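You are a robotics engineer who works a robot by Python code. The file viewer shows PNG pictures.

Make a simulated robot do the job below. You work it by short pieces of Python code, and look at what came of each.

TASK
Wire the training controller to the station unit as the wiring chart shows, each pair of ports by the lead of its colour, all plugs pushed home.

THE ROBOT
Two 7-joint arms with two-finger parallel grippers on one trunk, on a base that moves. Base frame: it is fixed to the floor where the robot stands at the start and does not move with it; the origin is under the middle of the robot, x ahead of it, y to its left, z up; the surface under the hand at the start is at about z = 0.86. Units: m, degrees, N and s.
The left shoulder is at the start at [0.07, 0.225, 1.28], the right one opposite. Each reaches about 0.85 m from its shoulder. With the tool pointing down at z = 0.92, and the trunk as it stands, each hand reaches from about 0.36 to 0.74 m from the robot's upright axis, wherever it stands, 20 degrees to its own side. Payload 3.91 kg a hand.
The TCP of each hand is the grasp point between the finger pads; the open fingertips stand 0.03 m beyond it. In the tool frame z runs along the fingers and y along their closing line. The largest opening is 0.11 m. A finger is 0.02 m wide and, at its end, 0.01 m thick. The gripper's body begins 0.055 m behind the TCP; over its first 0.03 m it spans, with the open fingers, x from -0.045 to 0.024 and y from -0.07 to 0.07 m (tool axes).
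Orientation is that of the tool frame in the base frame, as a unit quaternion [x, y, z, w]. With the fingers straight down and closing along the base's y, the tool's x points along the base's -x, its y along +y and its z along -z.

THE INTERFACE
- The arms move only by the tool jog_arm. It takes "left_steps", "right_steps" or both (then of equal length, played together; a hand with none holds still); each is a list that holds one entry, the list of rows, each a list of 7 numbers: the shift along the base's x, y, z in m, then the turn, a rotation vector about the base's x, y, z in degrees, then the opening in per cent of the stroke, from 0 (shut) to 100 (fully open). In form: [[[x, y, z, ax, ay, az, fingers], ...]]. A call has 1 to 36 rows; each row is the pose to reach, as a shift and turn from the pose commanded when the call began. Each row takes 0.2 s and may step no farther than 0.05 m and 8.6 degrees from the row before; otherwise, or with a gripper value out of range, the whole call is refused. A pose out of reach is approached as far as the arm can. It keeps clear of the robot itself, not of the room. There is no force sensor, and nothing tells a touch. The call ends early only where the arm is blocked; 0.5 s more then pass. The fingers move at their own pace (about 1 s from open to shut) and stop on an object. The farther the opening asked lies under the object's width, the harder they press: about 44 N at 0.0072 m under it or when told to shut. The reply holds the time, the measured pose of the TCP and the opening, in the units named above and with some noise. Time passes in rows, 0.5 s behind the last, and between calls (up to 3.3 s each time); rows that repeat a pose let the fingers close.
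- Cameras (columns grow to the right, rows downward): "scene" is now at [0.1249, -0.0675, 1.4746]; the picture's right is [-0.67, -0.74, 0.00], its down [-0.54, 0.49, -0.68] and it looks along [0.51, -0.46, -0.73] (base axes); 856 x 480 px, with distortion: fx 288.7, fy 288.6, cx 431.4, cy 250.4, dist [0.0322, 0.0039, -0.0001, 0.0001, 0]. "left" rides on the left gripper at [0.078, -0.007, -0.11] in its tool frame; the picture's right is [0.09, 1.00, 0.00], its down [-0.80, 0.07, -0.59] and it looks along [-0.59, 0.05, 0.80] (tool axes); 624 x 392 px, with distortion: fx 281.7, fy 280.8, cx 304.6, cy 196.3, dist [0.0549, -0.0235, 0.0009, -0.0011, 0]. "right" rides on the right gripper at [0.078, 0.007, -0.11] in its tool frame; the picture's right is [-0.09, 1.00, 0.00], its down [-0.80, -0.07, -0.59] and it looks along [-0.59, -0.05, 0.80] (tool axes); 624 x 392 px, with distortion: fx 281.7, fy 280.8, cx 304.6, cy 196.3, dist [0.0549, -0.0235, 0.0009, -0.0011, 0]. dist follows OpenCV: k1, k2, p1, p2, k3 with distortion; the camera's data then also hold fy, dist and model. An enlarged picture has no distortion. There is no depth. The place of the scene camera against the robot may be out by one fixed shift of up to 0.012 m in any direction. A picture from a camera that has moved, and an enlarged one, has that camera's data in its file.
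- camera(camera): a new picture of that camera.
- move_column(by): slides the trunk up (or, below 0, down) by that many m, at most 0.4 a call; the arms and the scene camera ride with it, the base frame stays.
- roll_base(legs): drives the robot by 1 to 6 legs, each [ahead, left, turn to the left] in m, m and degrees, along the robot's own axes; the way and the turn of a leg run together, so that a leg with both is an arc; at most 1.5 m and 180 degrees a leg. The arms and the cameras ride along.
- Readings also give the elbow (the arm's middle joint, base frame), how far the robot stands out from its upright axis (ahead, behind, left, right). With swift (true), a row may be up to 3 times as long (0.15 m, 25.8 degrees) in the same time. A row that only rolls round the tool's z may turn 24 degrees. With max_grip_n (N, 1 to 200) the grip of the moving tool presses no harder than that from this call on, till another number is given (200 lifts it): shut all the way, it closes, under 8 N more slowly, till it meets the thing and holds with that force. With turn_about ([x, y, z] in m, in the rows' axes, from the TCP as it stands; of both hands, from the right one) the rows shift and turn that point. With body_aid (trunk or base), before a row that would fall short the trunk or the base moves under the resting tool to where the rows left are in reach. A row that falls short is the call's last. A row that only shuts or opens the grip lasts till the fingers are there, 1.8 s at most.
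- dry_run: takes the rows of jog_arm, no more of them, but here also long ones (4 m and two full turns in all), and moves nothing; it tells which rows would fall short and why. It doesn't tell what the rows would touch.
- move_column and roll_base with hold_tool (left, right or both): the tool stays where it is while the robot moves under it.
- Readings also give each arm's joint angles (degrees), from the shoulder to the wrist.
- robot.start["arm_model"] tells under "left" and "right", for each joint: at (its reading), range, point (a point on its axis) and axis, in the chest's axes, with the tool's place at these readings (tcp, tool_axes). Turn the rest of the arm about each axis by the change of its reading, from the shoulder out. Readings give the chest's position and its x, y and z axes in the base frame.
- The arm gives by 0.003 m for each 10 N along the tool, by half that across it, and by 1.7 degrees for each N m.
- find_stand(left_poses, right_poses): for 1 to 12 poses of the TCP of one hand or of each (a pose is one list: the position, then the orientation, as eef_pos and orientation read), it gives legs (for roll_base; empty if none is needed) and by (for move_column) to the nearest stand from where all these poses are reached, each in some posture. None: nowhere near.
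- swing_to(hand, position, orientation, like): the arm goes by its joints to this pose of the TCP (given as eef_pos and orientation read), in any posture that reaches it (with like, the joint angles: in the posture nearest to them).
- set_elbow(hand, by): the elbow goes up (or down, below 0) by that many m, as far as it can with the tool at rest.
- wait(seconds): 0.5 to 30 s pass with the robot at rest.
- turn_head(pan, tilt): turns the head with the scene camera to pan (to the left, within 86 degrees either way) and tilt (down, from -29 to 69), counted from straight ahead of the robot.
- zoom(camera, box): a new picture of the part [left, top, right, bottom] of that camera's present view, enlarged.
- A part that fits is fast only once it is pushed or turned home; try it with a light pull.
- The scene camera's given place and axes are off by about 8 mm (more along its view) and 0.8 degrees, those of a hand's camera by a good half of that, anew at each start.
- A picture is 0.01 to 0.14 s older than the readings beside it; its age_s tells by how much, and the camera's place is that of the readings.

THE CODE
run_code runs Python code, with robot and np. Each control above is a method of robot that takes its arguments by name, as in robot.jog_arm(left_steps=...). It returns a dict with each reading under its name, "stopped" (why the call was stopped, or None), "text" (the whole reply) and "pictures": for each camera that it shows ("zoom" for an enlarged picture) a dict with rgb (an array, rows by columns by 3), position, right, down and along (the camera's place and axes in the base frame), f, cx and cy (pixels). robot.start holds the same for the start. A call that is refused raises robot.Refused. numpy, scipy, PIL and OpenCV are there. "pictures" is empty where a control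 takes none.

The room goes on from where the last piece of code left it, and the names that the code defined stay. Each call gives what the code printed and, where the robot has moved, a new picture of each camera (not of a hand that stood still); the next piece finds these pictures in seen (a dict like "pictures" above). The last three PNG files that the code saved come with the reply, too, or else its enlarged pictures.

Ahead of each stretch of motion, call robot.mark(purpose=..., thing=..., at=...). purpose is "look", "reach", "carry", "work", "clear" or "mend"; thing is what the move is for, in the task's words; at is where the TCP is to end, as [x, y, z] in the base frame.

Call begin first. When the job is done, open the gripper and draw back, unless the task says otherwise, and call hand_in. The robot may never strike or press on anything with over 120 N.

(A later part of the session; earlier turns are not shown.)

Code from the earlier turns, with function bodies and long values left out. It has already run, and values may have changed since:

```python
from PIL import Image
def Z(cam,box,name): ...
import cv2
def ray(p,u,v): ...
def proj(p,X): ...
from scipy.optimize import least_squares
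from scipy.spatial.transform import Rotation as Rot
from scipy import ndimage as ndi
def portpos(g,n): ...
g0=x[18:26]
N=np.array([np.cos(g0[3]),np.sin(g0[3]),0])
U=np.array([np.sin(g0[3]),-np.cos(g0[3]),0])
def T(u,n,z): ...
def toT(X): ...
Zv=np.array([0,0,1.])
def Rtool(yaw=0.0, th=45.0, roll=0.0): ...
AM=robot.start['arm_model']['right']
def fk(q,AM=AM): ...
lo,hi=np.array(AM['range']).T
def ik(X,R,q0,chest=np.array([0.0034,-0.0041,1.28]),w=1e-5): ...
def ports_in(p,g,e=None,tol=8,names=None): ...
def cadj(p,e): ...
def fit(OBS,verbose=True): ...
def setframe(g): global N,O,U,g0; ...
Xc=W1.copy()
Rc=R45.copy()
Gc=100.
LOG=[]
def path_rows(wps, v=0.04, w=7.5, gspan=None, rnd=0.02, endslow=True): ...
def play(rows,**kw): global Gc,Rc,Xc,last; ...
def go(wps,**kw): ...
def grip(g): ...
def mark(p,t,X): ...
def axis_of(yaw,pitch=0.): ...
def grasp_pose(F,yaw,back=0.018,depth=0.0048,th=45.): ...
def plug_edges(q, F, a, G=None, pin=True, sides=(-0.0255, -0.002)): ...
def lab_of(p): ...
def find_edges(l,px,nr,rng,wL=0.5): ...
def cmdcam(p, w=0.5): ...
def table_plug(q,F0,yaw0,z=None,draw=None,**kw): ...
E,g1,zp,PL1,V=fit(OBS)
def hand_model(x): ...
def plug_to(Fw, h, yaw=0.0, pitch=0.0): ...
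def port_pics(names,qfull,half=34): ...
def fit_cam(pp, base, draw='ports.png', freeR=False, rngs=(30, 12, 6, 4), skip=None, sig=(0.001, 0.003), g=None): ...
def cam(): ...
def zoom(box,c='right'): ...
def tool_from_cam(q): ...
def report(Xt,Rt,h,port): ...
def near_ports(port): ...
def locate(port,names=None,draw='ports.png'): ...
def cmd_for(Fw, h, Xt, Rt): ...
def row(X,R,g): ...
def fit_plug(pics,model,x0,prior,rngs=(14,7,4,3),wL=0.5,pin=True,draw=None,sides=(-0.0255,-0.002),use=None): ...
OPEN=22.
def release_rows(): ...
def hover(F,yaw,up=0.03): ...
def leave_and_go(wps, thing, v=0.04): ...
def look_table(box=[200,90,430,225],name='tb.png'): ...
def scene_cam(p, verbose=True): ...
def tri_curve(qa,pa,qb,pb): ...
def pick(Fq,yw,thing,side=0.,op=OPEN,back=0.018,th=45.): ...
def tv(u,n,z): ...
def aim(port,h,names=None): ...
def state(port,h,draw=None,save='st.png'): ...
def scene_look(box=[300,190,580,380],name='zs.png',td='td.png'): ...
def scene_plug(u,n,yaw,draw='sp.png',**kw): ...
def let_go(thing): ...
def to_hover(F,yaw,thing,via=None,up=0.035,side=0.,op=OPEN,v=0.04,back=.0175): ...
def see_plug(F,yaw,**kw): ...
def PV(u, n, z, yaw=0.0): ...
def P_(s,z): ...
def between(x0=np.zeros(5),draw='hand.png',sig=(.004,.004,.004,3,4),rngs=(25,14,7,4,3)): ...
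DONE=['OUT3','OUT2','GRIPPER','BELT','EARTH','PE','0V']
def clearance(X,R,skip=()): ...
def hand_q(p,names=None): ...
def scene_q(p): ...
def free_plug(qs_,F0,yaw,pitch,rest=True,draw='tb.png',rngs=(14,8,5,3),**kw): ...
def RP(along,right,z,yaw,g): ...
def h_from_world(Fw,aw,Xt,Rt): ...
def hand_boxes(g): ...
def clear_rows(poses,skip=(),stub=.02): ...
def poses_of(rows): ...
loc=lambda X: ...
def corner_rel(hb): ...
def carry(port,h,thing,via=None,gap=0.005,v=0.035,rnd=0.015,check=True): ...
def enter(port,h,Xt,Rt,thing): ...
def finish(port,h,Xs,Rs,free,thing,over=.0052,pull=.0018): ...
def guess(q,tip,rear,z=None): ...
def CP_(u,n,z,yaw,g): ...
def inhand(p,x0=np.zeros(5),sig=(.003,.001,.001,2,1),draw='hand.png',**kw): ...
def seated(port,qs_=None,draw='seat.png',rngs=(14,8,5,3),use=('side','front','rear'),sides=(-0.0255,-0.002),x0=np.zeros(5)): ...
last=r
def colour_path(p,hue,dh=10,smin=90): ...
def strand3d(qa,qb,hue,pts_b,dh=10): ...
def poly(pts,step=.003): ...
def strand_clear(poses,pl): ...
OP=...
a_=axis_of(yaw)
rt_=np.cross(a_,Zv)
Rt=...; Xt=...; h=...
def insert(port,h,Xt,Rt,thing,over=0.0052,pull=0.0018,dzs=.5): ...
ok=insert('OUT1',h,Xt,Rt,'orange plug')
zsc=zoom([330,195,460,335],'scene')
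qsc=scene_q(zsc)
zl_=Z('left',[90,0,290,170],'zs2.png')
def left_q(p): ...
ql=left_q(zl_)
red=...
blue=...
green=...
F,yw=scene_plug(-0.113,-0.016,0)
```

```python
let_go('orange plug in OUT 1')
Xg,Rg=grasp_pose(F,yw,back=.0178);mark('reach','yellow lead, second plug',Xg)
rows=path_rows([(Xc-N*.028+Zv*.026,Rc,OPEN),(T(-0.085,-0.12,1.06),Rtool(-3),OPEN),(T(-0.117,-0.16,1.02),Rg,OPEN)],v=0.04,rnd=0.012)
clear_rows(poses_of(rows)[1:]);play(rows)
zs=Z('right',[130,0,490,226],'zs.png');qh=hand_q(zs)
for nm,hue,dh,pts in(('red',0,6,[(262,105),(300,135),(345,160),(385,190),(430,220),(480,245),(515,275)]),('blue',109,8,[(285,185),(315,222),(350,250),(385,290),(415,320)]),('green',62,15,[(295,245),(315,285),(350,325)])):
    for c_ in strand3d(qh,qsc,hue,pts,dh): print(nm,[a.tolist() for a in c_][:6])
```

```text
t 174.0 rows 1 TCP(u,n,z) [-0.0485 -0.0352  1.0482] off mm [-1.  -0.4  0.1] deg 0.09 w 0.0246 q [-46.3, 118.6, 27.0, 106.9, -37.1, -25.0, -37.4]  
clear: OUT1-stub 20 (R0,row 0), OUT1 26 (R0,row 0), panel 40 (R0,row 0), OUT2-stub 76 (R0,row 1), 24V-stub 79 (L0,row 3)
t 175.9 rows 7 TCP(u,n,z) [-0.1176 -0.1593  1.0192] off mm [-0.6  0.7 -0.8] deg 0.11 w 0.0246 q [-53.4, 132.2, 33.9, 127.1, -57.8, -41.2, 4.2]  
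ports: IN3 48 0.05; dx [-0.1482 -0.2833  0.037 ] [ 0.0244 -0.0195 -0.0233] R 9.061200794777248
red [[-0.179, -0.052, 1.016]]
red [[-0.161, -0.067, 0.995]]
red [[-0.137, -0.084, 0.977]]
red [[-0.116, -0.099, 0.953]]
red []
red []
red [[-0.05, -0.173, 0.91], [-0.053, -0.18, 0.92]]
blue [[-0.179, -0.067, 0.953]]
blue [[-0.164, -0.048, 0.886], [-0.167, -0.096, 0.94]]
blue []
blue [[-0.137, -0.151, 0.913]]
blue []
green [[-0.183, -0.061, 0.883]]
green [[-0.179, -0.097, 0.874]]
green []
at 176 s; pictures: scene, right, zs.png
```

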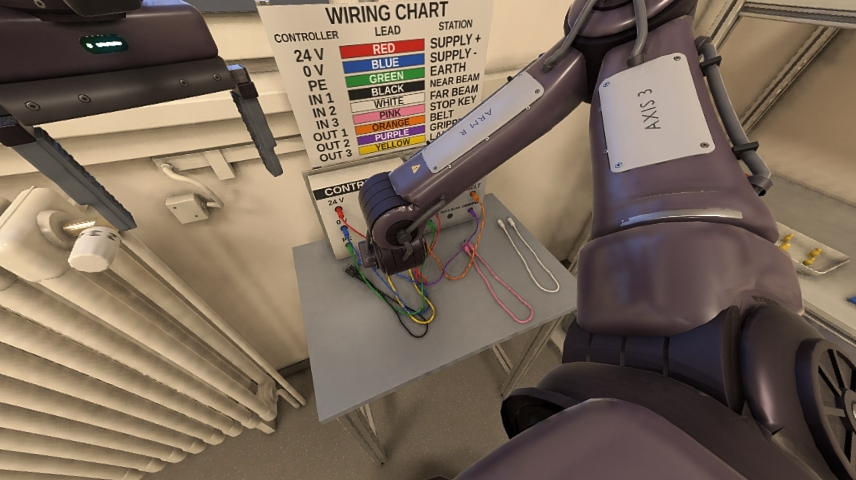

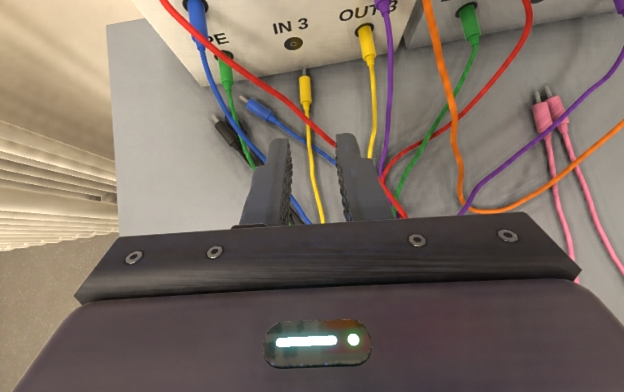

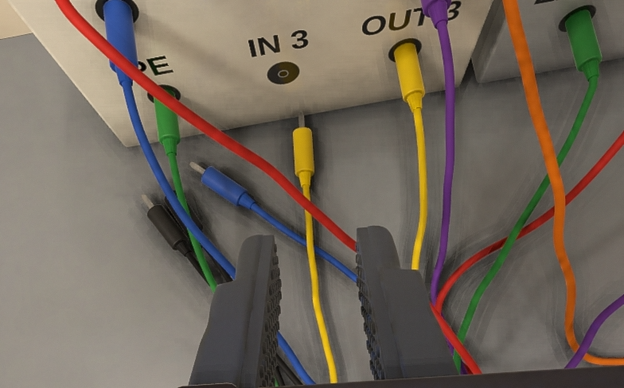

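```python
print('elbow',last['right_elbow'])
r=robot.set_elbow(hand='right',by=float(1.20-last['right_elbow'][2]));last=r
print(r['stopped'],r['right_joint angles'],r['right_elbow'],np.array(r['right_eef_pos'])-Xc)
RED=poly([(-.182,-.037,1.023),(-.179,-.052,1.016),(-.161,-.067,.995),(-.137,-.084,.977),(-.116,-.099,.953),(-.085,-.13,.932),(-.05,-.173,.91),(-.035,-.185,.89)])
BLUE=poly([(-.182,-.037,.963),(-.179,-.067,.953),(-.167,-.096,.94),(-.137,-.151,.913),(-.115,-.2,.885)])
cc=toT(F-axis_of(yw)*.0178);yaw=yw;a_=axis_of(yaw);rt_=np.cross(a_,Zv)
for p in((.105,.005,.075),(.10,.005,.045),(.09,.004,.02),(.06,.002,.015),(.03,0,.015),(.012,0,.014),(0,0,0)):
    print(p,'red',strand_clear([OP(*p,g=0)],RED),'| blue',strand_clear([OP(*p,g=0)],BLUE))
```

```text
elbow [0.3224, -0.5146, 1.3943]
None [-65.4, 122.7, 49.6, 126.3, -65.8, -45.6, -1.6] [0.3046, -0.5444, 1.344] [ 0.0004 -0.0004  0.0004]
(0.105, 0.005, 0.075) red 9.4 mm (R0 row 0 at 150 mm) | blue 17.4 mm (L0 row 0 at 117 mm)
(0.1, 0.005, 0.045) red 9.6 mm (R1 row 0 at 165 mm) | blue 4.2 mm (L1 row 0 at 129 mm)
(0.09, 0.004, 0.02) red 12.1 mm (R1 row 0 at 171 mm) | blue -5.9 mm (L1 row 0 at 135 mm)
(0.06, 0.002, 0.015) red 1.4 mm (R1 row 0 at 156 mm) | blue -0.4 mm (L1 row 0 at 120 mm)
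(0.03, 0, 0.015) red -8.7 mm (body row 0 at 198 mm) | blue -5.0 mm (body row 0 at 129 mm)
(0.012, 0, 0.014) red -16.6 mm (body row 0 at 171 mm) | blue -12.6 mm (body row 0 at 105 mm)
(0, 0, 0) red -32.4 mm (body row 0 at 150 mm) | blue -26.7 mm (body row 0 at 87 mm)
at 177 s; pictures: scene
```

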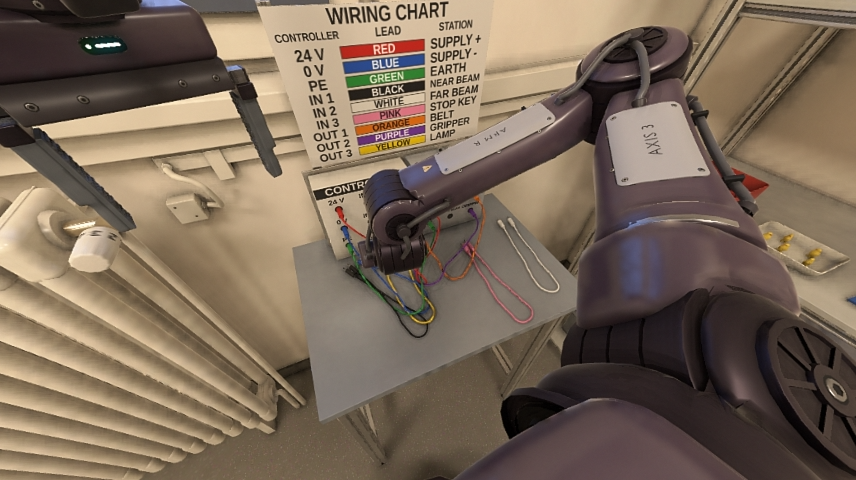

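```python
wps=[OP(.108,.008,.075,0),OP(.10,.010,.04,0),OP(.085,.008,.018,0),OP(.05,.002,.015,0),OP(.004,0,.0145,0)]
rows=path_rows(wps,v=0.025,rnd=0.008)+[row(*OP(0,0,0,18))]
print(len(rows),robot.dry_run(right_steps=[rows])['text'])
chest=np.array(last['chest position'])
qn=np.array(last['right_joint angles'])
for like in([35,70,-55,120,-45,-50,-55],[10,70,-20,125,-55,-55,-50]):
    q1,err,el=ik(Xc,Rc,np.array(like,float),chest);print(q1,err,el)
    for s in np.linspace(0,1,7):
        X,R,pts=fk(qn+(q1-qn)*s);X=X+chest;print('   ',toT(X+R@[0,0,.03]).round(3),toT(X+R@[0.09,0,-.11]).round(3))
for p in(OP(.085,.008,.018,0),OP(0,0,0,0)): print(ik(p[0],p[1],qn,chest))
```

```text
13 right hand would fall short: row 7, 8, 9, 10, 11, 12, 13 (row 7: joint 1, 2 at its end (1 is at the shoulder); short by 0.01 m and 0.0 degrees; another posture of the arm reaches the last pose; with body_aid the robot looks for a place from which the rows are in reach)
[ 52.6819  64.0191 -59.14   123.4824 -83.     -58.5198 -17.5269] 1.5650064919423137e-05 [ 0.2669 -0.561   1.2027]
    [-0.117 -0.142  1.003] [-0.121 -0.178  1.165]
    [-0.001 -0.116  1.04 ] [-0.028 -0.163  1.197]
    [ 0.074 -0.126  1.046] [ 0.039 -0.17   1.202]
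    [ 0.092 -0.143  1.022] [ 0.063 -0.18   1.182]
    [ 0.053 -0.15   0.993] [ 0.037 -0.18   1.156]
    [-0.025 -0.146  0.982] [-0.03  -0.174  1.146]
    [-0.115 -0.139  0.999] [-0.118 -0.174  1.161]
[ 52.5683  64.0106 -59.0131 123.4831 -83.     -58.5428 -17.5773] 4.2294776383854164e-05 [ 0.2668 -0.561   1.2024]
    [-0.117 -0.142  1.003] [-0.121 -0.178  1.165]
    [-0.001 -0.116  1.04 ] [-0.028 -0.163  1.197]
    [ 0.074 -0.126  1.046] [ 0.039 -0.17   1.202]
    [ 0.092 -0.143  1.022] [ 0.063 -0.18   1.182]
    [ 0.053 -0.15   0.993] [ 0.037 -0.18   1.156]
    [-0.025 -0.146  0.982] [-0.03  -0.174  1.146]
    [-0.115 -0.139  0.999] [-0.118 -0.174  1.161]
(array([-65.    , 146.    ,  17.3222, 112.8456, -27.1339, -42.629 ,  -1.7566]), np.float64(0.011661672270260928), array([ 0.38  , -0.4612,  1.373 ]))
(array([-65.    , 146.    ,  14.3566,  99.661 , -16.947 , -28.6591, -10.6445]), np.float64(0.03892690945215199), array([ 0.3796, -0.462 ,  1.3725]))
at 177 s; pictures: scene
```

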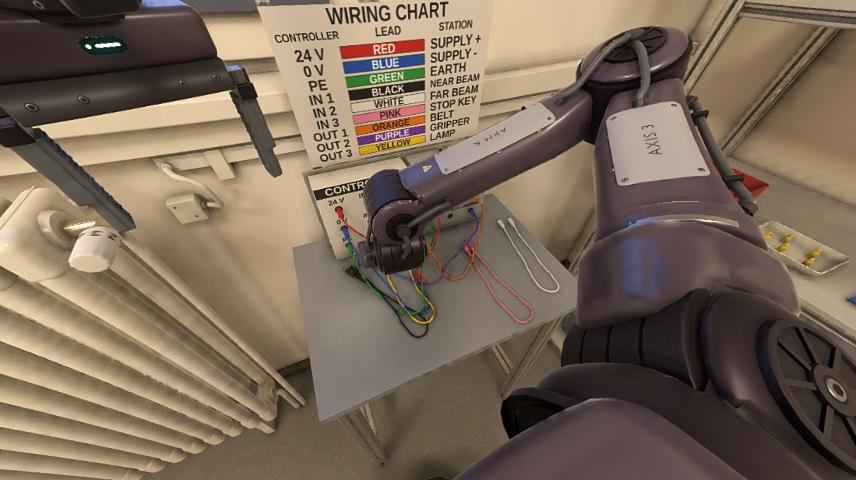

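```python
print(toT(Xc),Gc,DONE)
```

```text
[-0.117 -0.16   1.02 ] 22.0 ['OUT3', 'OUT2', 'GRIPPER', 'BELT', 'EARTH', 'PE', '0V', '24V', 'SUP+', 'OUT1']
at 177 s; pictures: none, as the robot has not moved
```

```python
ps=robot.camera(camera='scene')['pictures']['scene'];Image.fromarray(ps['rgb']).save('s.png')
pr=robot.camera(camera='right')['pictures']['right'];Image.fromarray(pr['rgb']).resize((1248,784),Image.LANCZOS).save('r.png')
```

```text
at 177 s; pictures: s.png, r.png
```

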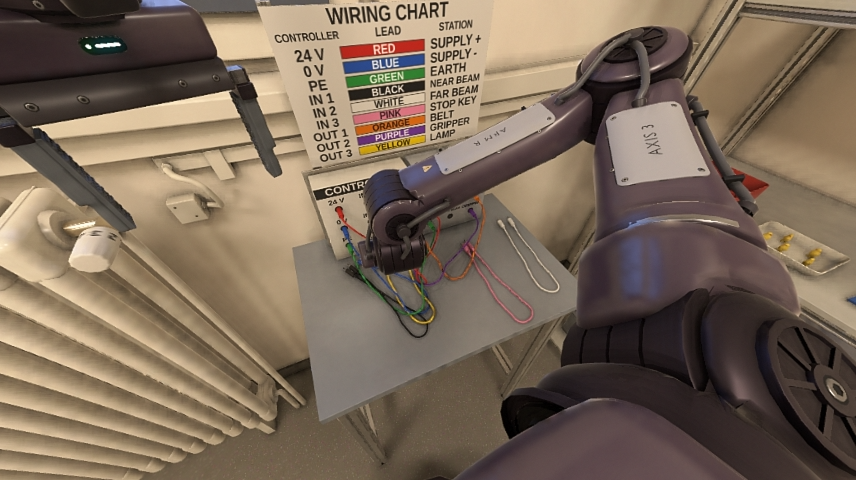

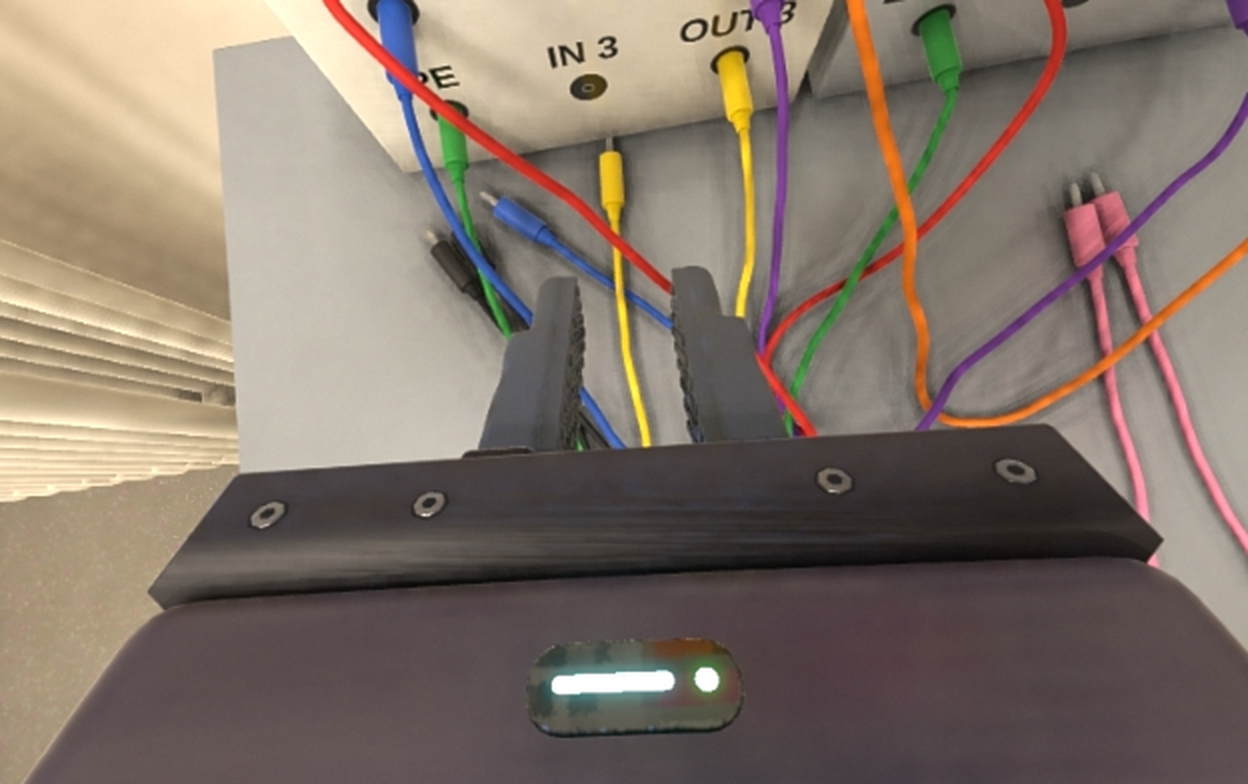

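```python
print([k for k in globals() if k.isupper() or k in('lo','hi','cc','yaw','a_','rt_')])
print(lo,hi,cc,yaw)
print({k:(v if not isinstance(v,str) else '') for k,v in last.items() if k not in('pictures','text')})
qn=np.array(last['right_joint angles']);ch=np.array([0.076,-0.078,1.286])
for nm,(X,R,_) in dict(same=(Xc,Rc,0),a=OP(.108,.008,.13),b=OP(.108,.008,.10),c=OP(.108,.008,.075),d=OP(.10,.01,.04),e=OP(.0175,0,0)).items():
    q,err,el=ik(X,R,np.array([45,65,-58,120,-65,-55,-35.]),ch);print(nm,toT(X).round(3),q.round(1),round(err,4),el.round(3))
```

```text
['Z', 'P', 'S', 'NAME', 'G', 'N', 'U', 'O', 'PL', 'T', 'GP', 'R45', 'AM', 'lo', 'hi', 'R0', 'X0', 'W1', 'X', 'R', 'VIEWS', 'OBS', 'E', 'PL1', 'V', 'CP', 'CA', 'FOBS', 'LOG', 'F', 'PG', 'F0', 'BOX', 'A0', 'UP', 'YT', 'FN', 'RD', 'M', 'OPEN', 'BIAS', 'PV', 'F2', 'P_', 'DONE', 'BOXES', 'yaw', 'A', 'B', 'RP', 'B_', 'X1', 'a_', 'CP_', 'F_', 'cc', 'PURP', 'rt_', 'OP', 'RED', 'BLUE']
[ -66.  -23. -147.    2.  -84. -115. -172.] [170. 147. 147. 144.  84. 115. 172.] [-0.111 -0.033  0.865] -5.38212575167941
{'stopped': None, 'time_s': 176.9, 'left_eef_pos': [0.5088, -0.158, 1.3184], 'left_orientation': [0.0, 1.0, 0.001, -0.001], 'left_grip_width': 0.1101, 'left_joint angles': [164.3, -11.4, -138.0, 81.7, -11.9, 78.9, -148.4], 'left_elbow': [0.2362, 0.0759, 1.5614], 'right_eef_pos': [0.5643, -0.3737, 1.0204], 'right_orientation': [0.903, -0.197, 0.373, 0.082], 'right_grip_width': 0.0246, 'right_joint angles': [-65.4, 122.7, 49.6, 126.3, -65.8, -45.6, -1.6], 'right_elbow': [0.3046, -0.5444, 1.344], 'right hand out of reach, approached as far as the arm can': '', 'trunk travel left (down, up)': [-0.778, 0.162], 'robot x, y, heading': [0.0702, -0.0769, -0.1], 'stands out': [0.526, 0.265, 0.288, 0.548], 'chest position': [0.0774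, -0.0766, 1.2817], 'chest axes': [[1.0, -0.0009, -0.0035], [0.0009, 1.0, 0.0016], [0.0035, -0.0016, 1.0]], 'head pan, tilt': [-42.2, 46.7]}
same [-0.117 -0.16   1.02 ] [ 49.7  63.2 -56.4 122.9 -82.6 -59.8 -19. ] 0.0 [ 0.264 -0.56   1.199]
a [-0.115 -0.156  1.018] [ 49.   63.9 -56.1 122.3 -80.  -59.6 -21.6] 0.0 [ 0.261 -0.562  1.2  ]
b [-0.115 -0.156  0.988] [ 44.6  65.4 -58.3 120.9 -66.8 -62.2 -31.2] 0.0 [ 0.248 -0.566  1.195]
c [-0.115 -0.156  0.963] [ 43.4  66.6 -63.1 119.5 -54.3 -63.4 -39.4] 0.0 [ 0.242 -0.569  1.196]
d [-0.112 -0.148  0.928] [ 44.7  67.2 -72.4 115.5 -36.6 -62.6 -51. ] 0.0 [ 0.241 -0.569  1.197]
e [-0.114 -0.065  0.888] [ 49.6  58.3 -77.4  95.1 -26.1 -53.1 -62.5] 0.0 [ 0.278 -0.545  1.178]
at 177 s; pictures: none, as the robot has not moved
```

```python
qs=scene_look([330,180,590,350])
qh=cmdcam(cam())
p=Z('right',[424,40,624,300],'zr.png')
```

```text
at 177 s; pictures: zs.png, td.png, zr.png
```

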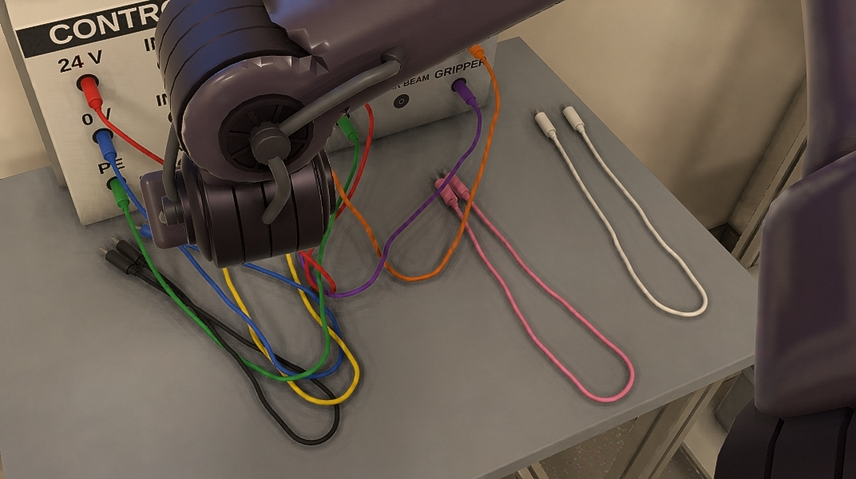

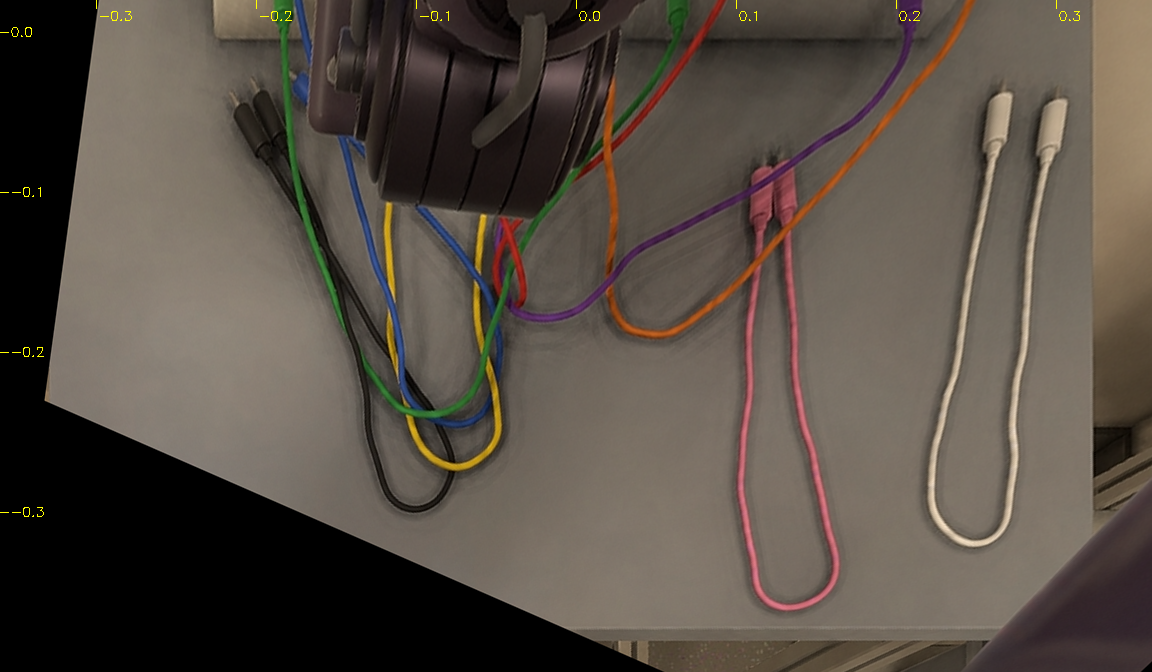

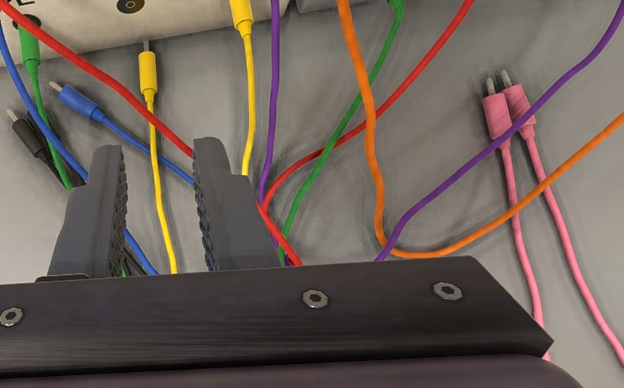

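```python
qh=cmdcam(cam())
def on_table(q,u,v,z=.8606):
    o,d=ray(q,u,v);return toT(o+d*(z-o[2])/d[2]).round(4)
for uv in[(538,96),(540,104),(547,133),(552,170),(555,200),(566,240),(572,280),(550,92),(563,125),(575,160),(590,205),(610,255)]: print(uv,on_table(qh,*uv,z=.8646 if uv[1]<135 else .8606))
qs=scene_cam(zoom([330,180,590,350],'scene'),False)
for uv in[(440,180),(452,205),(470,235),(490,265),(510,295),(535,340),(450,173),(465,198),(490,225),(530,270),(570,305)]: print('s',uv,on_table(qs,*uv,z=.8646 if uv[1]<206 else .8606))
print('orange',strand3d(qs,qh,12,[(433,30),(445,70),(454,110),(455,160),(461,200),(475,210),(500,208),(530,194),(555,180),(580,160),(610,130)],dh=7))
print('purple',strand3d(qs,qh,137,[(470,200),(485,175),(510,158),(540,138),(570,112),(600,85),(620,55)],dh=10))
```

```text
(538, 96) [ 0.1178 -0.0799  0.8646]
(540, 104) [ 0.1175 -0.0885  0.8646]
(547, 133) [ 0.1161 -0.119   0.8646]
(552, 170) [ 0.1139 -0.1555  0.8606]
(555, 200) [ 0.1086 -0.1847  0.8606]
(566, 240) [ 0.1078 -0.2232  0.8606]
(572, 280) [ 0.1027 -0.2594  0.8606]
(550, 92) [ 0.1299 -0.0779  0.8646]
(563, 125) [ 0.1326 -0.1137  0.8646]
(575, 160) [ 0.1371 -0.1493  0.8606]
(590, 205) [ 0.138  -0.1943  0.8606]
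(610, 255) [ 0.1418 -0.2422  0.8606]
s (440, 180) [ 0.1183 -0.0857  0.8646]
s (452, 205) [ 0.1129 -0.1207  0.8646]
s (470, 235) [ 0.112  -0.1588  0.8606]
s (490, 265) [ 0.111  -0.1981  0.8606]
s (510, 295) [ 0.1099 -0.235   0.8606]
s (535, 340) [ 0.1046 -0.2846  0.8606]
s (450, 173) [ 0.1324 -0.081   0.8646]
s (465, 198) [ 0.1293 -0.1176  0.8646]
s (490, 225) [ 0.1362 -0.1554  0.8606]
s (530, 270) [ 0.142  -0.2179  0.8606]
s (570, 305) [ 0.1534 -0.2658  0.8606]
orange [[], [], [array([-0.007, -0.109,  0.945]), array([-0.01 , -0.111,  0.951])], [array([ 0.023, -0.132,  0.87 ]), array([ 0.019, -0.133,  0.878]), array([ 0.016, -0.134,  0.884]), array([ 0.008, -0.137,  0.899]), array([ 0.006, -0.138,  0.904])], [array([ 0.023, -0.171,  0.861]), array([ 0.021, -0.171,  0.866]), array([ 0.019, -0.172,  0.87 ]), array([ 0.016, -0.172,  0.877]), array([ 0.007, -0.173,  0.896])], [array([ 0.033, -0.183,  0.863]), array([ 0.031, -0.183,  0.868]), array([-0.004, -0.184,  0.934]), array([-0.01 , -0.184,  0.946])], [array([-0.037, -0.185,  1.019])], [array([ 0.08 , -0.176,  0.872])], [array([ 0.094, -0.167,  0.885])], [array([ 0.107, -0.155,  0.9  ])], [array([ 0.127, -0.136,  0.91 ])]]
purple [[], [], [], [], [], [], []]
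at 177 s; pictures: 795_zoom.png
```

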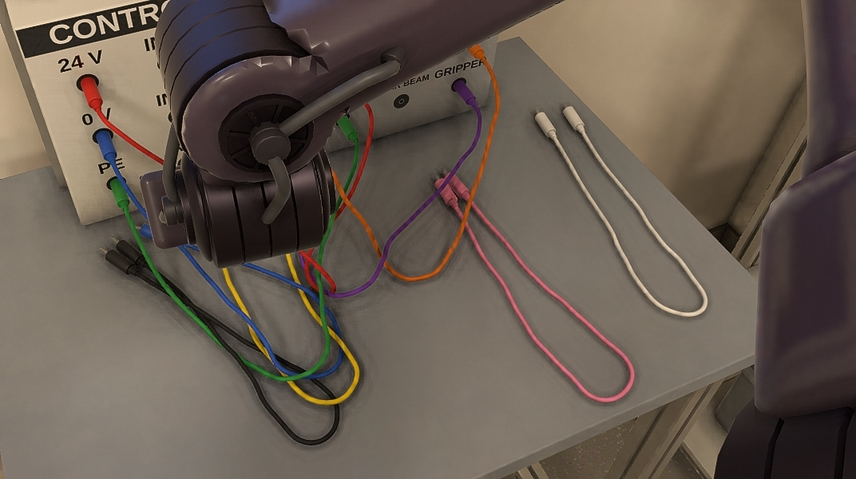

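```python
ORA=poly([(-.047,-.037,1.023),(-.042,-.06,1.012),(-.025,-.088,.98),(-.008,-.11,.948),(.007,-.138,.902),(.019,-.172,.87),(.033,-.184,.863),(.06,-.186,.863),(.08,-.176,.872),(.094,-.167,.885),(.107,-.155,.9),(.127,-.136,.91),(.16,-.095,.938),(.178,-.06,.957),(.182,-.037,.963)])
ch=np.array(last['chest position'])
yw2=3.0
Xh,Rh,_=CP_(.138,-.215,.075,yw2,16)
qg=np.array([45,65,-58,120,-65,-55,-35.])
for nm,(X,R,_) in dict(hover=(Xh,Rh,0),pinch=CP_(.138,-.19,0,yw2,16),end=CP_(.17,-.27,0.004,yw2,16)).items():
    q,err,el=ik(X,R,qg,ch);print(nm,toT(X).round(3),X.round(3),q.round(1),round(err,4),el.round(3))
    if nm=='hover': qT=q
P_=[]
for t in np.linspace(0,1,21):
    X,R,pts=fk(qn+(qT-qn)*t);X=X+ch;P_.append((X,R,22));
    if round(t*20)%2==0: print(round(t,2),toT(X).round(3),'tip',toT(X+R[:,2]*.03).round(3),'el',(pts[3]+ch).round(3))
print(strand_clear(P_,ORA),strand_clear(P_,RED));b=clear_rows(P_)
```

```text
hover [ 0.139 -0.23   0.963] [ 0.413 -0.591  0.963] [ 38.9 118.7 -93.2 124.8   8.1 -17.3 -80.6] 0.0 [ 0.063 -0.571  1.381]
pinch [ 0.139 -0.205  0.888] [ 0.437 -0.6    0.888] [ 26.1 103.1 -88.3 111.8  16.5 -19.8 -80.3] 0.0 [ 0.123 -0.595  1.327]
end [ 0.171 -0.285  0.892] [ 0.351 -0.603  0.892] [  24.8  109.7 -103.1  116.8   32.8  -15.5  -86.1] 0.0 [ 0.105 -0.587  1.357]
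0.0 [-0.119 -0.163  1.024] tip [-0.117 -0.142  1.003] el [ 0.308 -0.543  1.345]
0.1 [-0.086 -0.158  1.016] tip [-0.083 -0.137  0.995] el [ 0.292 -0.546  1.368]
0.2 [-0.048 -0.154  1.011] tip [-0.044 -0.134  0.989] el [ 0.272 -0.549  1.388]
0.3 [-0.01  -0.153  1.008] tip [-0.005 -0.134  0.986] el [ 0.249 -0.553  1.404]
0.4 [ 0.028 -0.156  1.006] tip [ 0.033 -0.137  0.983] el [ 0.223 -0.556  1.415]
0.5 [ 0.062 -0.163  1.003] tip [ 0.067 -0.144  0.98 ] el [ 0.195 -0.56   1.422]
0.6 [ 0.092 -0.173  0.999] tip [ 0.096 -0.154  0.976] el [ 0.166 -0.563  1.424]
0.7 [ 0.115 -0.185  0.993] tip [ 0.118 -0.167  0.97 ] el [ 0.138 -0.566  1.42 ]
0.8 [ 0.131 -0.2    0.985] tip [ 0.133 -0.181  0.962] el [ 0.11  -0.568  1.411]
0.9 [ 0.139 -0.215  0.974] tip [ 0.139 -0.195  0.952] el [ 0.085 -0.57   1.398]
1.0 [ 0.139 -0.23   0.963] tip [ 0.138 -0.209  0.942] el [ 0.063 -0.571  1.381]
33.7 mm (L0 row 7 at 93 mm) 46.6 mm (L0 row 3 at 150 mm)
clear: OUT2-stub 71 (L0,row 5), OUT1-stub 73 (R0,row 3), SUP+-stub 76 (R0,row 8), 24V-stub 86 (L0,row 0), OUT2 90 (L0,row 5)
at 177 s; pictures: none, as the robot has not moved
```

```python
print(np.round(AM['axis'],2),np.round(AM['point'],3),AM['at'])
def selfm(X,R,q0,sgn,n=60,step=4.):
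    q,err,el=ik(X,R,q0,ch);out=[(q.copy(),el)];prev=None
    def F_(q): a,b,_=fk(q);return np.r_[a,0.2*Rot.from_matrix(b@R.T).as_rotvec()]
    for i in range(n):
        J=np.stack([(F_(q+np.eye(7)[k]*.01)-F_(q))/.01 for k in range(7)],1);v=np.linalg.svd(J)[2][-1]
        if prev is None: v=v*np.sign(v[0])*sgn
        elif v@prev<0: v=-v
        prev=v;q2=q+v*step
        if (q2<lo+1).any() or (q2>hi-1).any(): break
        q,err,el=ik(X,R,q2,ch);out.append((q.copy(),el))
    return out
for nm,(X,R,_),q0 in(('now',(Xc,Rc,0),qn),('now2',(Xc,Rc,0),qg),('hover',(Xh,Rh,0),qT),('pinch',CP_(.138,-.19,0,yw2,16),qT),('y1',OP(.0175,0,0),qg)):
    o=selfm(X,R,q0,-1)[::-1]+selfm(X,R,q0,1)[1:]
    print(nm)
    for q,el in o[::max(1,len(o)//8)]+[o[-1]]: print('  ',q.round(0),el.round(3))
```

```text
[[ 0.   -1.    0.  ]
 [-1.   -0.   -0.09]
 [-0.06 -0.71  0.7 ]
 [-0.01  0.7   0.71]
 [ 0.15 -0.71  0.69]
 [ 0.98  0.21  0.  ]
 [ 0.   -0.   -1.  ]] [[ 0.066 -0.152  0.001]
 [ 0.066 -0.222  0.001]
 [ 0.061 -0.286  0.064]
 [ 0.068 -0.437  0.211]
 [ 0.353 -0.42   0.197]
 [ 0.364 -0.47   0.143]
 [ 0.364 -0.47   0.088]] [4.78, 134.32, -3.17, 101.99, -81.82, 43.54, 102.07]
now
   [-65. 123.  48. 126. -64. -45.  -3.] [ 0.307 -0.543  1.345]
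   [-63. 124.  46. 126. -63. -45.  -2.] [ 0.309 -0.54   1.353]
   [-61. 125.  43. 126. -62. -44.  -1.] [ 0.311 -0.536  1.361]
   [-59. 127.  40. 126. -60. -43.  -0.] [ 0.314 -0.531  1.369]
   [-57. 128.  38. 126. -59. -43.   1.] [ 0.316 -0.526  1.378]
   [-55. 130.  35. 126. -58. -42.   2.] [ 0.319 -0.52   1.386]
   [-53. 132.  33. 126. -56. -41.   3.] [ 0.321 -0.513  1.395]
   [-52. 134.  31. 127. -55. -40.   4.] [ 0.324 -0.506  1.404]
   [-50. 136.  28. 127. -53. -40.   6.] [ 0.327 -0.499  1.412]
   [-49. 138.  26. 127. -51. -39.   7.] [ 0.329 -0.49   1.421]
   [-48. 141.  24. 127. -50. -38.   8.] [ 0.332 -0.482  1.429]
   [-47. 143.  22. 127. -48. -37.   9.] [ 0.334 -0.472  1.438]
   [-46. 146.  21. 127. -46. -36.  11.] [ 0.337 -0.462  1.445]
   [-46. 146.  21. 127. -46. -36.  11.] [ 0.337 -0.462  1.445]
now2
   [ 53.  64. -59. 123. -83. -59. -18.] [ 0.267 -0.561  1.203]
   [ 60.  65. -68. 124. -81. -57. -16.] [ 0.271 -0.563  1.219]
   [ 68.  66. -77. 124. -79. -55. -14.] [ 0.275 -0.565  1.235]
   [ 75.  66. -85. 124. -77. -54. -13.] [ 0.279 -0.565  1.25 ]
   [ 83.  66. -94. 124. -75. -52. -11.] [ 0.284 -0.564  1.265]
   [  91.   65. -103.  125.  -73.  -51.  -10.] [ 0.288 -0.562  1.281]
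   [  98.   64. -112.  125.  -71.  -50.   -8.] [ 0.293 -0.559  1.298]
   [ 106.   62. -120.  125.  -68.  -48.   -6.] [ 0.298 -0.554  1.316]
   [ 113.   59. -129.  126.  -65.  -46.   -4.] [ 0.304 -0.547  1.337]
   [ 119.   55. -137.  126.  -62.  -44.   -1.] [ 0.311 -0.536  1.36 ]
   [ 125.   50. -144.  126.  -58.  -42.    2.] [ 0.318 -0.521  1.385]
   [ 125.   50. -144.  126.  -58.  -42.    2.] [ 0.318 -0.521  1.385]
hover
   [-53. 145. -54. 122.  58. -31. -49.] [ 0.34  -0.483  1.416]
   [-35. 134. -56. 123.  44. -25. -58.] [ 0.264 -0.526  1.439]
   [-14. 126. -63. 124.  32. -21. -66.] [ 0.191 -0.553  1.436]
   [  8. 121. -74. 124.  21. -19. -72.] [ 0.131 -0.566  1.419]
   [ 29. 119. -87. 125.  12. -18. -78.] [ 0.082 -0.571  1.394]
   [  51.  119. -101.  125.    3.  -17.  -84.] [ 0.039 -0.569  1.361]
   [  73.  123. -113.  125.   -7.  -17.  -90.] [-0.001 -0.56   1.318]
   [  94.  130. -123.  125.  -19.  -18.  -98.] [-0.034 -0.54   1.258]
   [ 114.  140. -127.  124.  -33.  -22. -107.] [-0.052 -0.504  1.183]
   [ 121.  145. -128.  123.  -40.  -23. -111.] [-0.052 -0.484  1.149]
pinch
   [-63. 134. -37. 109.  48. -34. -48.] [ 0.33  -0.522  1.359]
   [-45. 118. -39. 111.  36. -26. -62.] [ 0.246 -0.569  1.366]
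   [-21. 108. -52. 111.  26. -22. -71.] [ 0.183 -0.588  1.353]
   [  4. 104. -70. 112.  21. -21. -76.] [ 0.147 -0.594  1.339]
   [ 28. 103. -90. 112.  16. -20. -81.] [ 0.121 -0.595  1.326]
   [  52.  104. -110.  112.   12.  -19.  -85.] [ 0.096 -0.594  1.311]
   [  77.  108. -128.  112.    6.  -18.  -90.] [ 0.066 -0.589  1.288]
   [ 101.  117. -142.  112.   -4.  -18.  -99.] [ 0.024 -0.572  1.245]
   [ 120.  132. -145.  112.  -18.  -20. -112.] [-0.015 -0.529  1.172]
   [ 132.  145. -143.  111.  -30.  -24. -123.] [-0.024 -0.481  1.112]
y1
   [   2.   10.   -4.   96.   21.  -57. -170.] [ 0.176 -0.351  0.988]
   [   3.   25.  -13.   97.   11.  -60. -146.] [ 0.178 -0.42   1.01 ]
   [   7.   37.  -22.   97.   -2.  -60. -121.] [ 0.192 -0.475  1.044]
   [ 16.  48. -35.  97. -13. -59. -98.] [ 0.217 -0.514  1.086]
   [ 30.  55. -53.  96. -22. -57. -79.] [ 0.246 -0.537  1.13 ]
   [ 47.  59. -74.  96. -26. -54. -64.] [ 0.274 -0.545  1.171]
   [ 65.  58. -96.  96. -29. -50. -51.] [ 0.301 -0.544  1.209]
   [  83.   54. -119.   96.  -30.  -46.  -37.] [ 0.331 -0.532  1.25 ]
   [  97.   45. -140.   96.  -30.  -42.  -22.] [ 0.366 -0.501  1.296]
   [ 100.   42. -145.   96.  -29.  -40.  -18.] [ 0.375 -0.489  1.308]
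at 177 s; pictures: none, as the robot has not moved
```

```python
yw2=4.0
Xh,Rh,_=CP_(.139,-.215,.065,yw2,16);Xp_,_,_=CP_(.137,-.16,0,yw2,13)
qT,err,el=ik(Xh,Rh,np.array([48,118,-99,125,4,-17,-83.]),ch);print(qT.round(1),err)
P_=[(fk(qn+(qT-qn)*t)[0]+ch,fk(qn+(qT-qn)*t)[1],22) for t in np.linspace(0,1,21)]
print(strand_clear(P_,ORA),strand_clear(P_,RED),np.array([toT(p[0]) for p in P_[::4]]).round(3))
mark('reach','pink lead (to part its two touching plugs)',Xp_)
r=robot.swing_to(hand='right',position=[float(a) for a in Xh],orientation=[float(a) for a in Rot.from_matrix(Rh).as_quat()],like=[float(a) for a in qT])
last=r;Xc,Rc=Xh.copy(),Rh.copy()
print(r['text'])
print(toT(np.array(r['right_eef_pos'])),toT(Xc))
```

```text
[  47.7  117.7 -100.4  123.3    6.3  -16.2  -84.4] 2.522509065809354e-07
32.8 mm (L0 row 6 at 81 mm) 49.6 mm (L0 row 2 at 138 mm) [[-0.119 -0.163  1.024]
 [-0.04  -0.15   1.016]
 [ 0.043 -0.151  1.014]
 [ 0.11  -0.171  1.005]
 [ 0.144 -0.2    0.983]
 [ 0.14  -0.23   0.953]]
time_s: 181.6
left_eef_pos: [0.5095, -0.1595, 1.3186]
left_orientation: [0.0, 1.0, 0.001, -0.001]
left_grip_width: 0.1101
left_joint angles: [164.2, -11.4, -138.2, 81.4, -11.8, 79.1, -148.6]
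left_elbow: [0.2374, 0.0753, 1.5579]
right_eef_pos: [0.4133, -0.5936, 0.9547]
right_orientation: [0.917, -0.124, 0.376, 0.052]
right_grip_width: 0.0246
right_joint angles: [43.3, 118.4, -96.8, 124.5, 7.2, -16.8, -83.1]
right_elbow: [0.0536, -0.5736, 1.3711]
trunk travel left (down, up): [-0.778, 0.162]
robot x, y, heading: [0.0702, -0.0769, -0.1]
stands out: [0.487, 0.265, 0.286, 0.566]
chest position: [0.0755, -0.0783, 1.281]
chest axes: [[1.0, -0.0009, -0.0021], [0.0009, 1.0, 0.0027], [0.0021, -0.0027, 1.0]]
head pan, tilt: [-42.2, 46.7]
[ 0.1407 -0.229   0.9547] [ 0.14   -0.2299  0.9532]
at 182 s; pictures: scene, right
```

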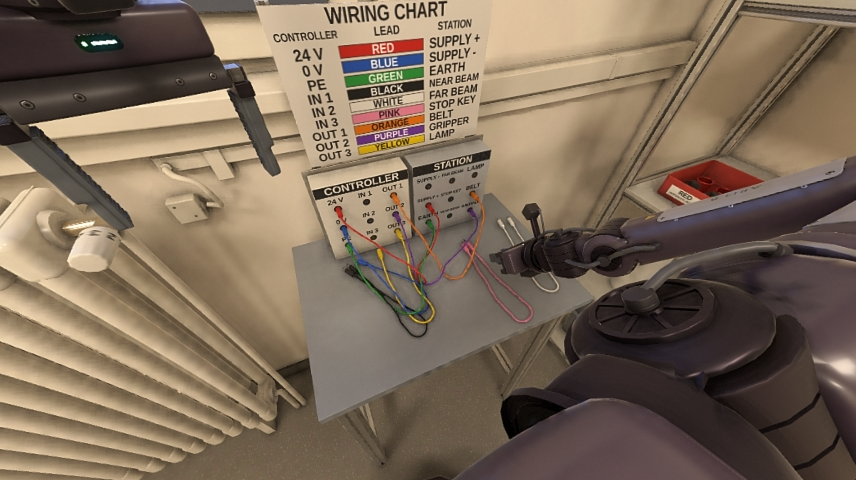

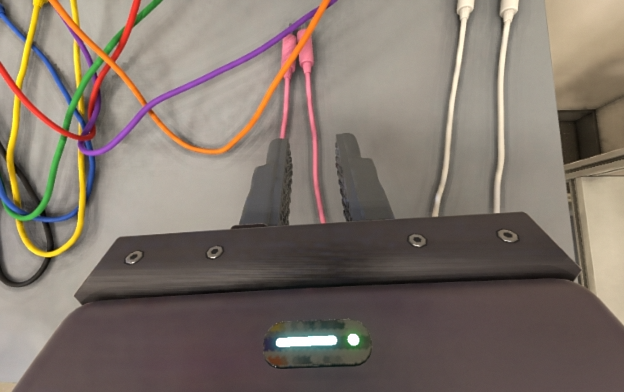

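```python
print('typical offsets',np.array([(toT(l[2])-toT(l[0]))*1e3 for l in LOG[-12:]]).round(1))
qh=cadj(cam(),E['r'])
p=Z('right',[230,0,400,180],'zr.png');q=cadj(p,E['r'])
hsv=cv2.cvtColor(p['rgb'],cv2.COLOR_RGB2HSV).astype(int);print(p['rgb'].shape)
m=((hsv[...,0]>160)|(hsv[...,0]<2))&(hsv[...,1]>70)
for v in range(100,p['rgb'].shape[0],25):
    lab,n=ndi.label(m[v]);cs=[np.where(lab==i+1)[0] for i in range(n)]
    print(v,[(tuple(on_table(q,c.mean(),v,z=.861)[:2]),len(c)) for c in cs if len(c)>4])
qs=scene_look([330,180,590,350])
```

```text
typical offsets [[-1.  -5.8 -0.6]
 [-1.1  1.6 -1.7]
 [-1.  -0.4 -0.6]
 [ 0.6 -0.6  1.3]
 [-0.  -0.2  0.2]
 [-0.1  0.  -0.3]
 [-1.5 -0.5 -0.3]
 [ 0.8  0.3 -0.4]
 [-0.  -5.   0.7]
 [ 0.   1.9 -0.3]
 [-1.  -0.4  0.1]
 [-0.6  0.7 -0.8]]
(388, 624, 3)
100 [((np.float64(0.1163), np.float64(-0.0957)), 28), ((np.float64(0.1332), np.float64(-0.0963)), 21)]
125 [((np.float64(0.1129), np.float64(-0.1063)), 12), ((np.float64(0.1317), np.float64(-0.107)), 33)]
150 [((np.float64(0.119), np.float64(-0.1171)), 16), ((np.float64(0.1327), np.float64(-0.1176)), 18)]
175 [((np.float64(0.116), np.float64(-0.1275)), 12), ((np.float64(0.1336), np.float64(-0.128)), 12)]
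200 [((np.float64(0.1158), np.float64(-0.1378)), 12), ((np.float64(0.1344), np.float64(-0.1384)), 12)]
225 [((np.float64(0.1151), np.float64(-0.1481)), 12), ((np.float64(0.1352), np.float64(-0.1486)), 12)]
250 [((np.float64(0.1143), np.float64(-0.1582)), 13), ((np.float64(0.1368), np.float64(-0.1587)), 12)]
275 [((np.float64(0.1131), np.float64(-0.1682)), 12), ((np.float64(0.1381), np.float64(-0.1687)), 13)]
300 [((np.float64(0.1391), np.float64(-0.1785)), 12)]
325 [((np.float64(0.1397), np.float64(-0.1882)), 11)]
350 [((np.float64(0.1399), np.float64(-0.1978)), 12)]
375 [((np.float64(0.1399), np.float64(-0.2073)), 12)]
scene ports 5 rms 0.04065704312791626
at 182 s; pictures: zr.png, zs.png, td.png
```

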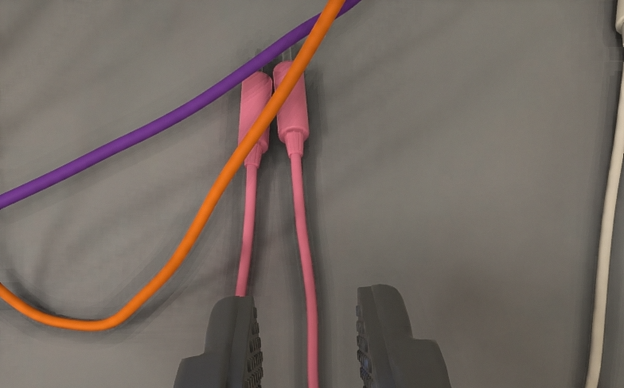

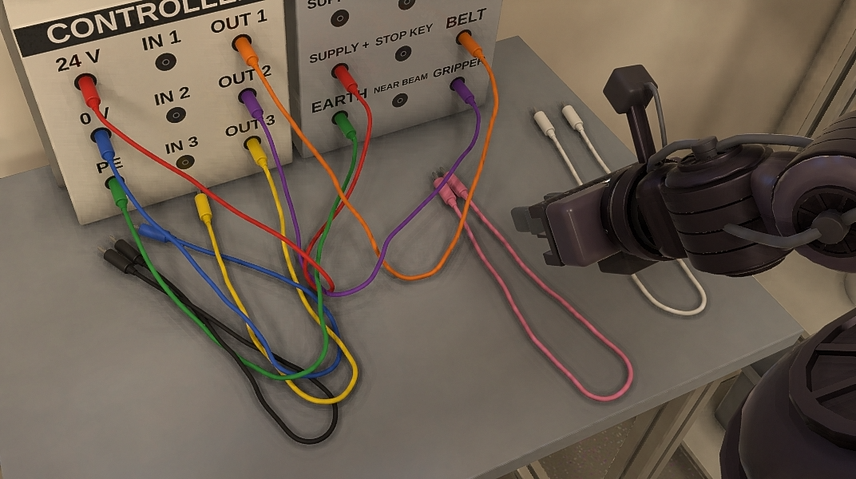

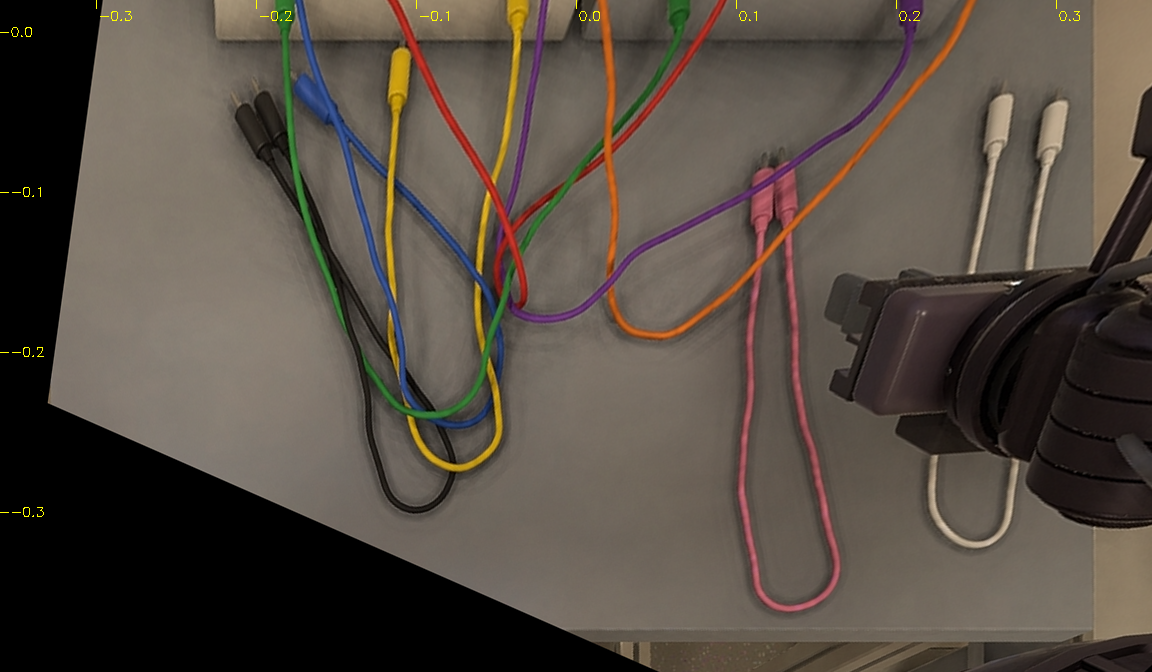

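```python
yw2=6.0
wps=[CP_(.1375,-.178,.026,yw2,12),CP_(.1365,-.163,.010,yw2,12),CP_(.1365,-.162,0.0003,yw2,12)]
rows=path_rows(wps,v=.02,rnd=.004)
print(strand_clear(poses_of(rows),ORA))
mark('reach','pink lead (to part its two touching plugs)',wps[-1][0])
play(rows)
p=Z('right',[230,60,400,196],'zr.png')
```

```text
10.6 mm (L1 row 6 at 327 mm)
t 183.2 rows 7 TCP(u,n,z) [ 0.139  -0.1767  0.8888] off mm [0.9 0.2 0.3] deg 0.15 w 0.0134 q [42.3, 102.0, -97.2, 108.7, 9.4, -16.0, -83.2]
at 183 s; pictures: scene, right, zr.png
```

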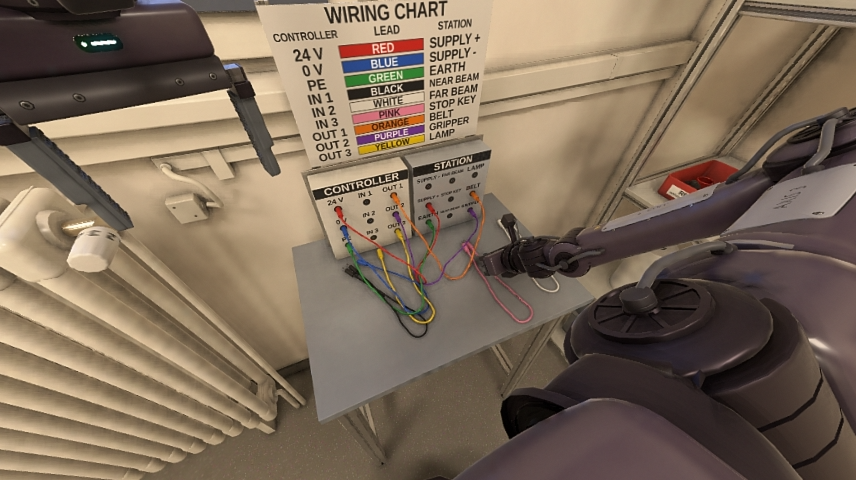

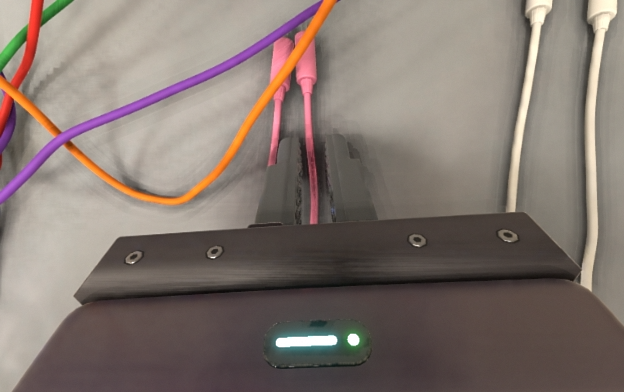

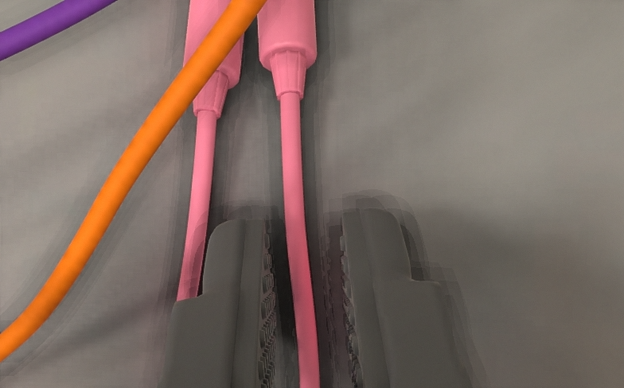

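```python
X1,R1,_=CP_(.1362,-.162,-.0007,yw2,2)
Xe,Re,_=CP_(.172,-.245,.001,yw2,2)
mark('carry','pink lead, one plug drawn clear of the other',Xe)
rows0=[row(X1,R1,12),row(X1,R1,2)]
play(rows0)
go([CP_(.140,-.175,.002,yw2,2),CP_(.172,-.235,.002,yw2,2),(Xe,Re,2)],v=.022,rnd=.008)
qs=scene_look([330,180,590,350])
```

```text
t 184.7 rows 2 TCP(u,n,z) [ 0.1384 -0.1779  0.887 ] off mm [ 0.6 -1.  -0.5] deg 0.16 w 0.003 q [42.3, 101.8, -97.3, 108.6, 9.5, -16.0, -83.1]  
t 186.6 rows 7 TCP(u,n,z) [ 0.175  -0.2594  0.8895] off mm [1.4 0.4 0.3] deg 0.29 w 0.003 q [38.1, 110.3, -108.1, 114.2, 24.4, -11.4, -88.2]  
scene ports 4 rms 0.03212884155817721
at 187 s; pictures: scene, right, zs.png, td.png
```

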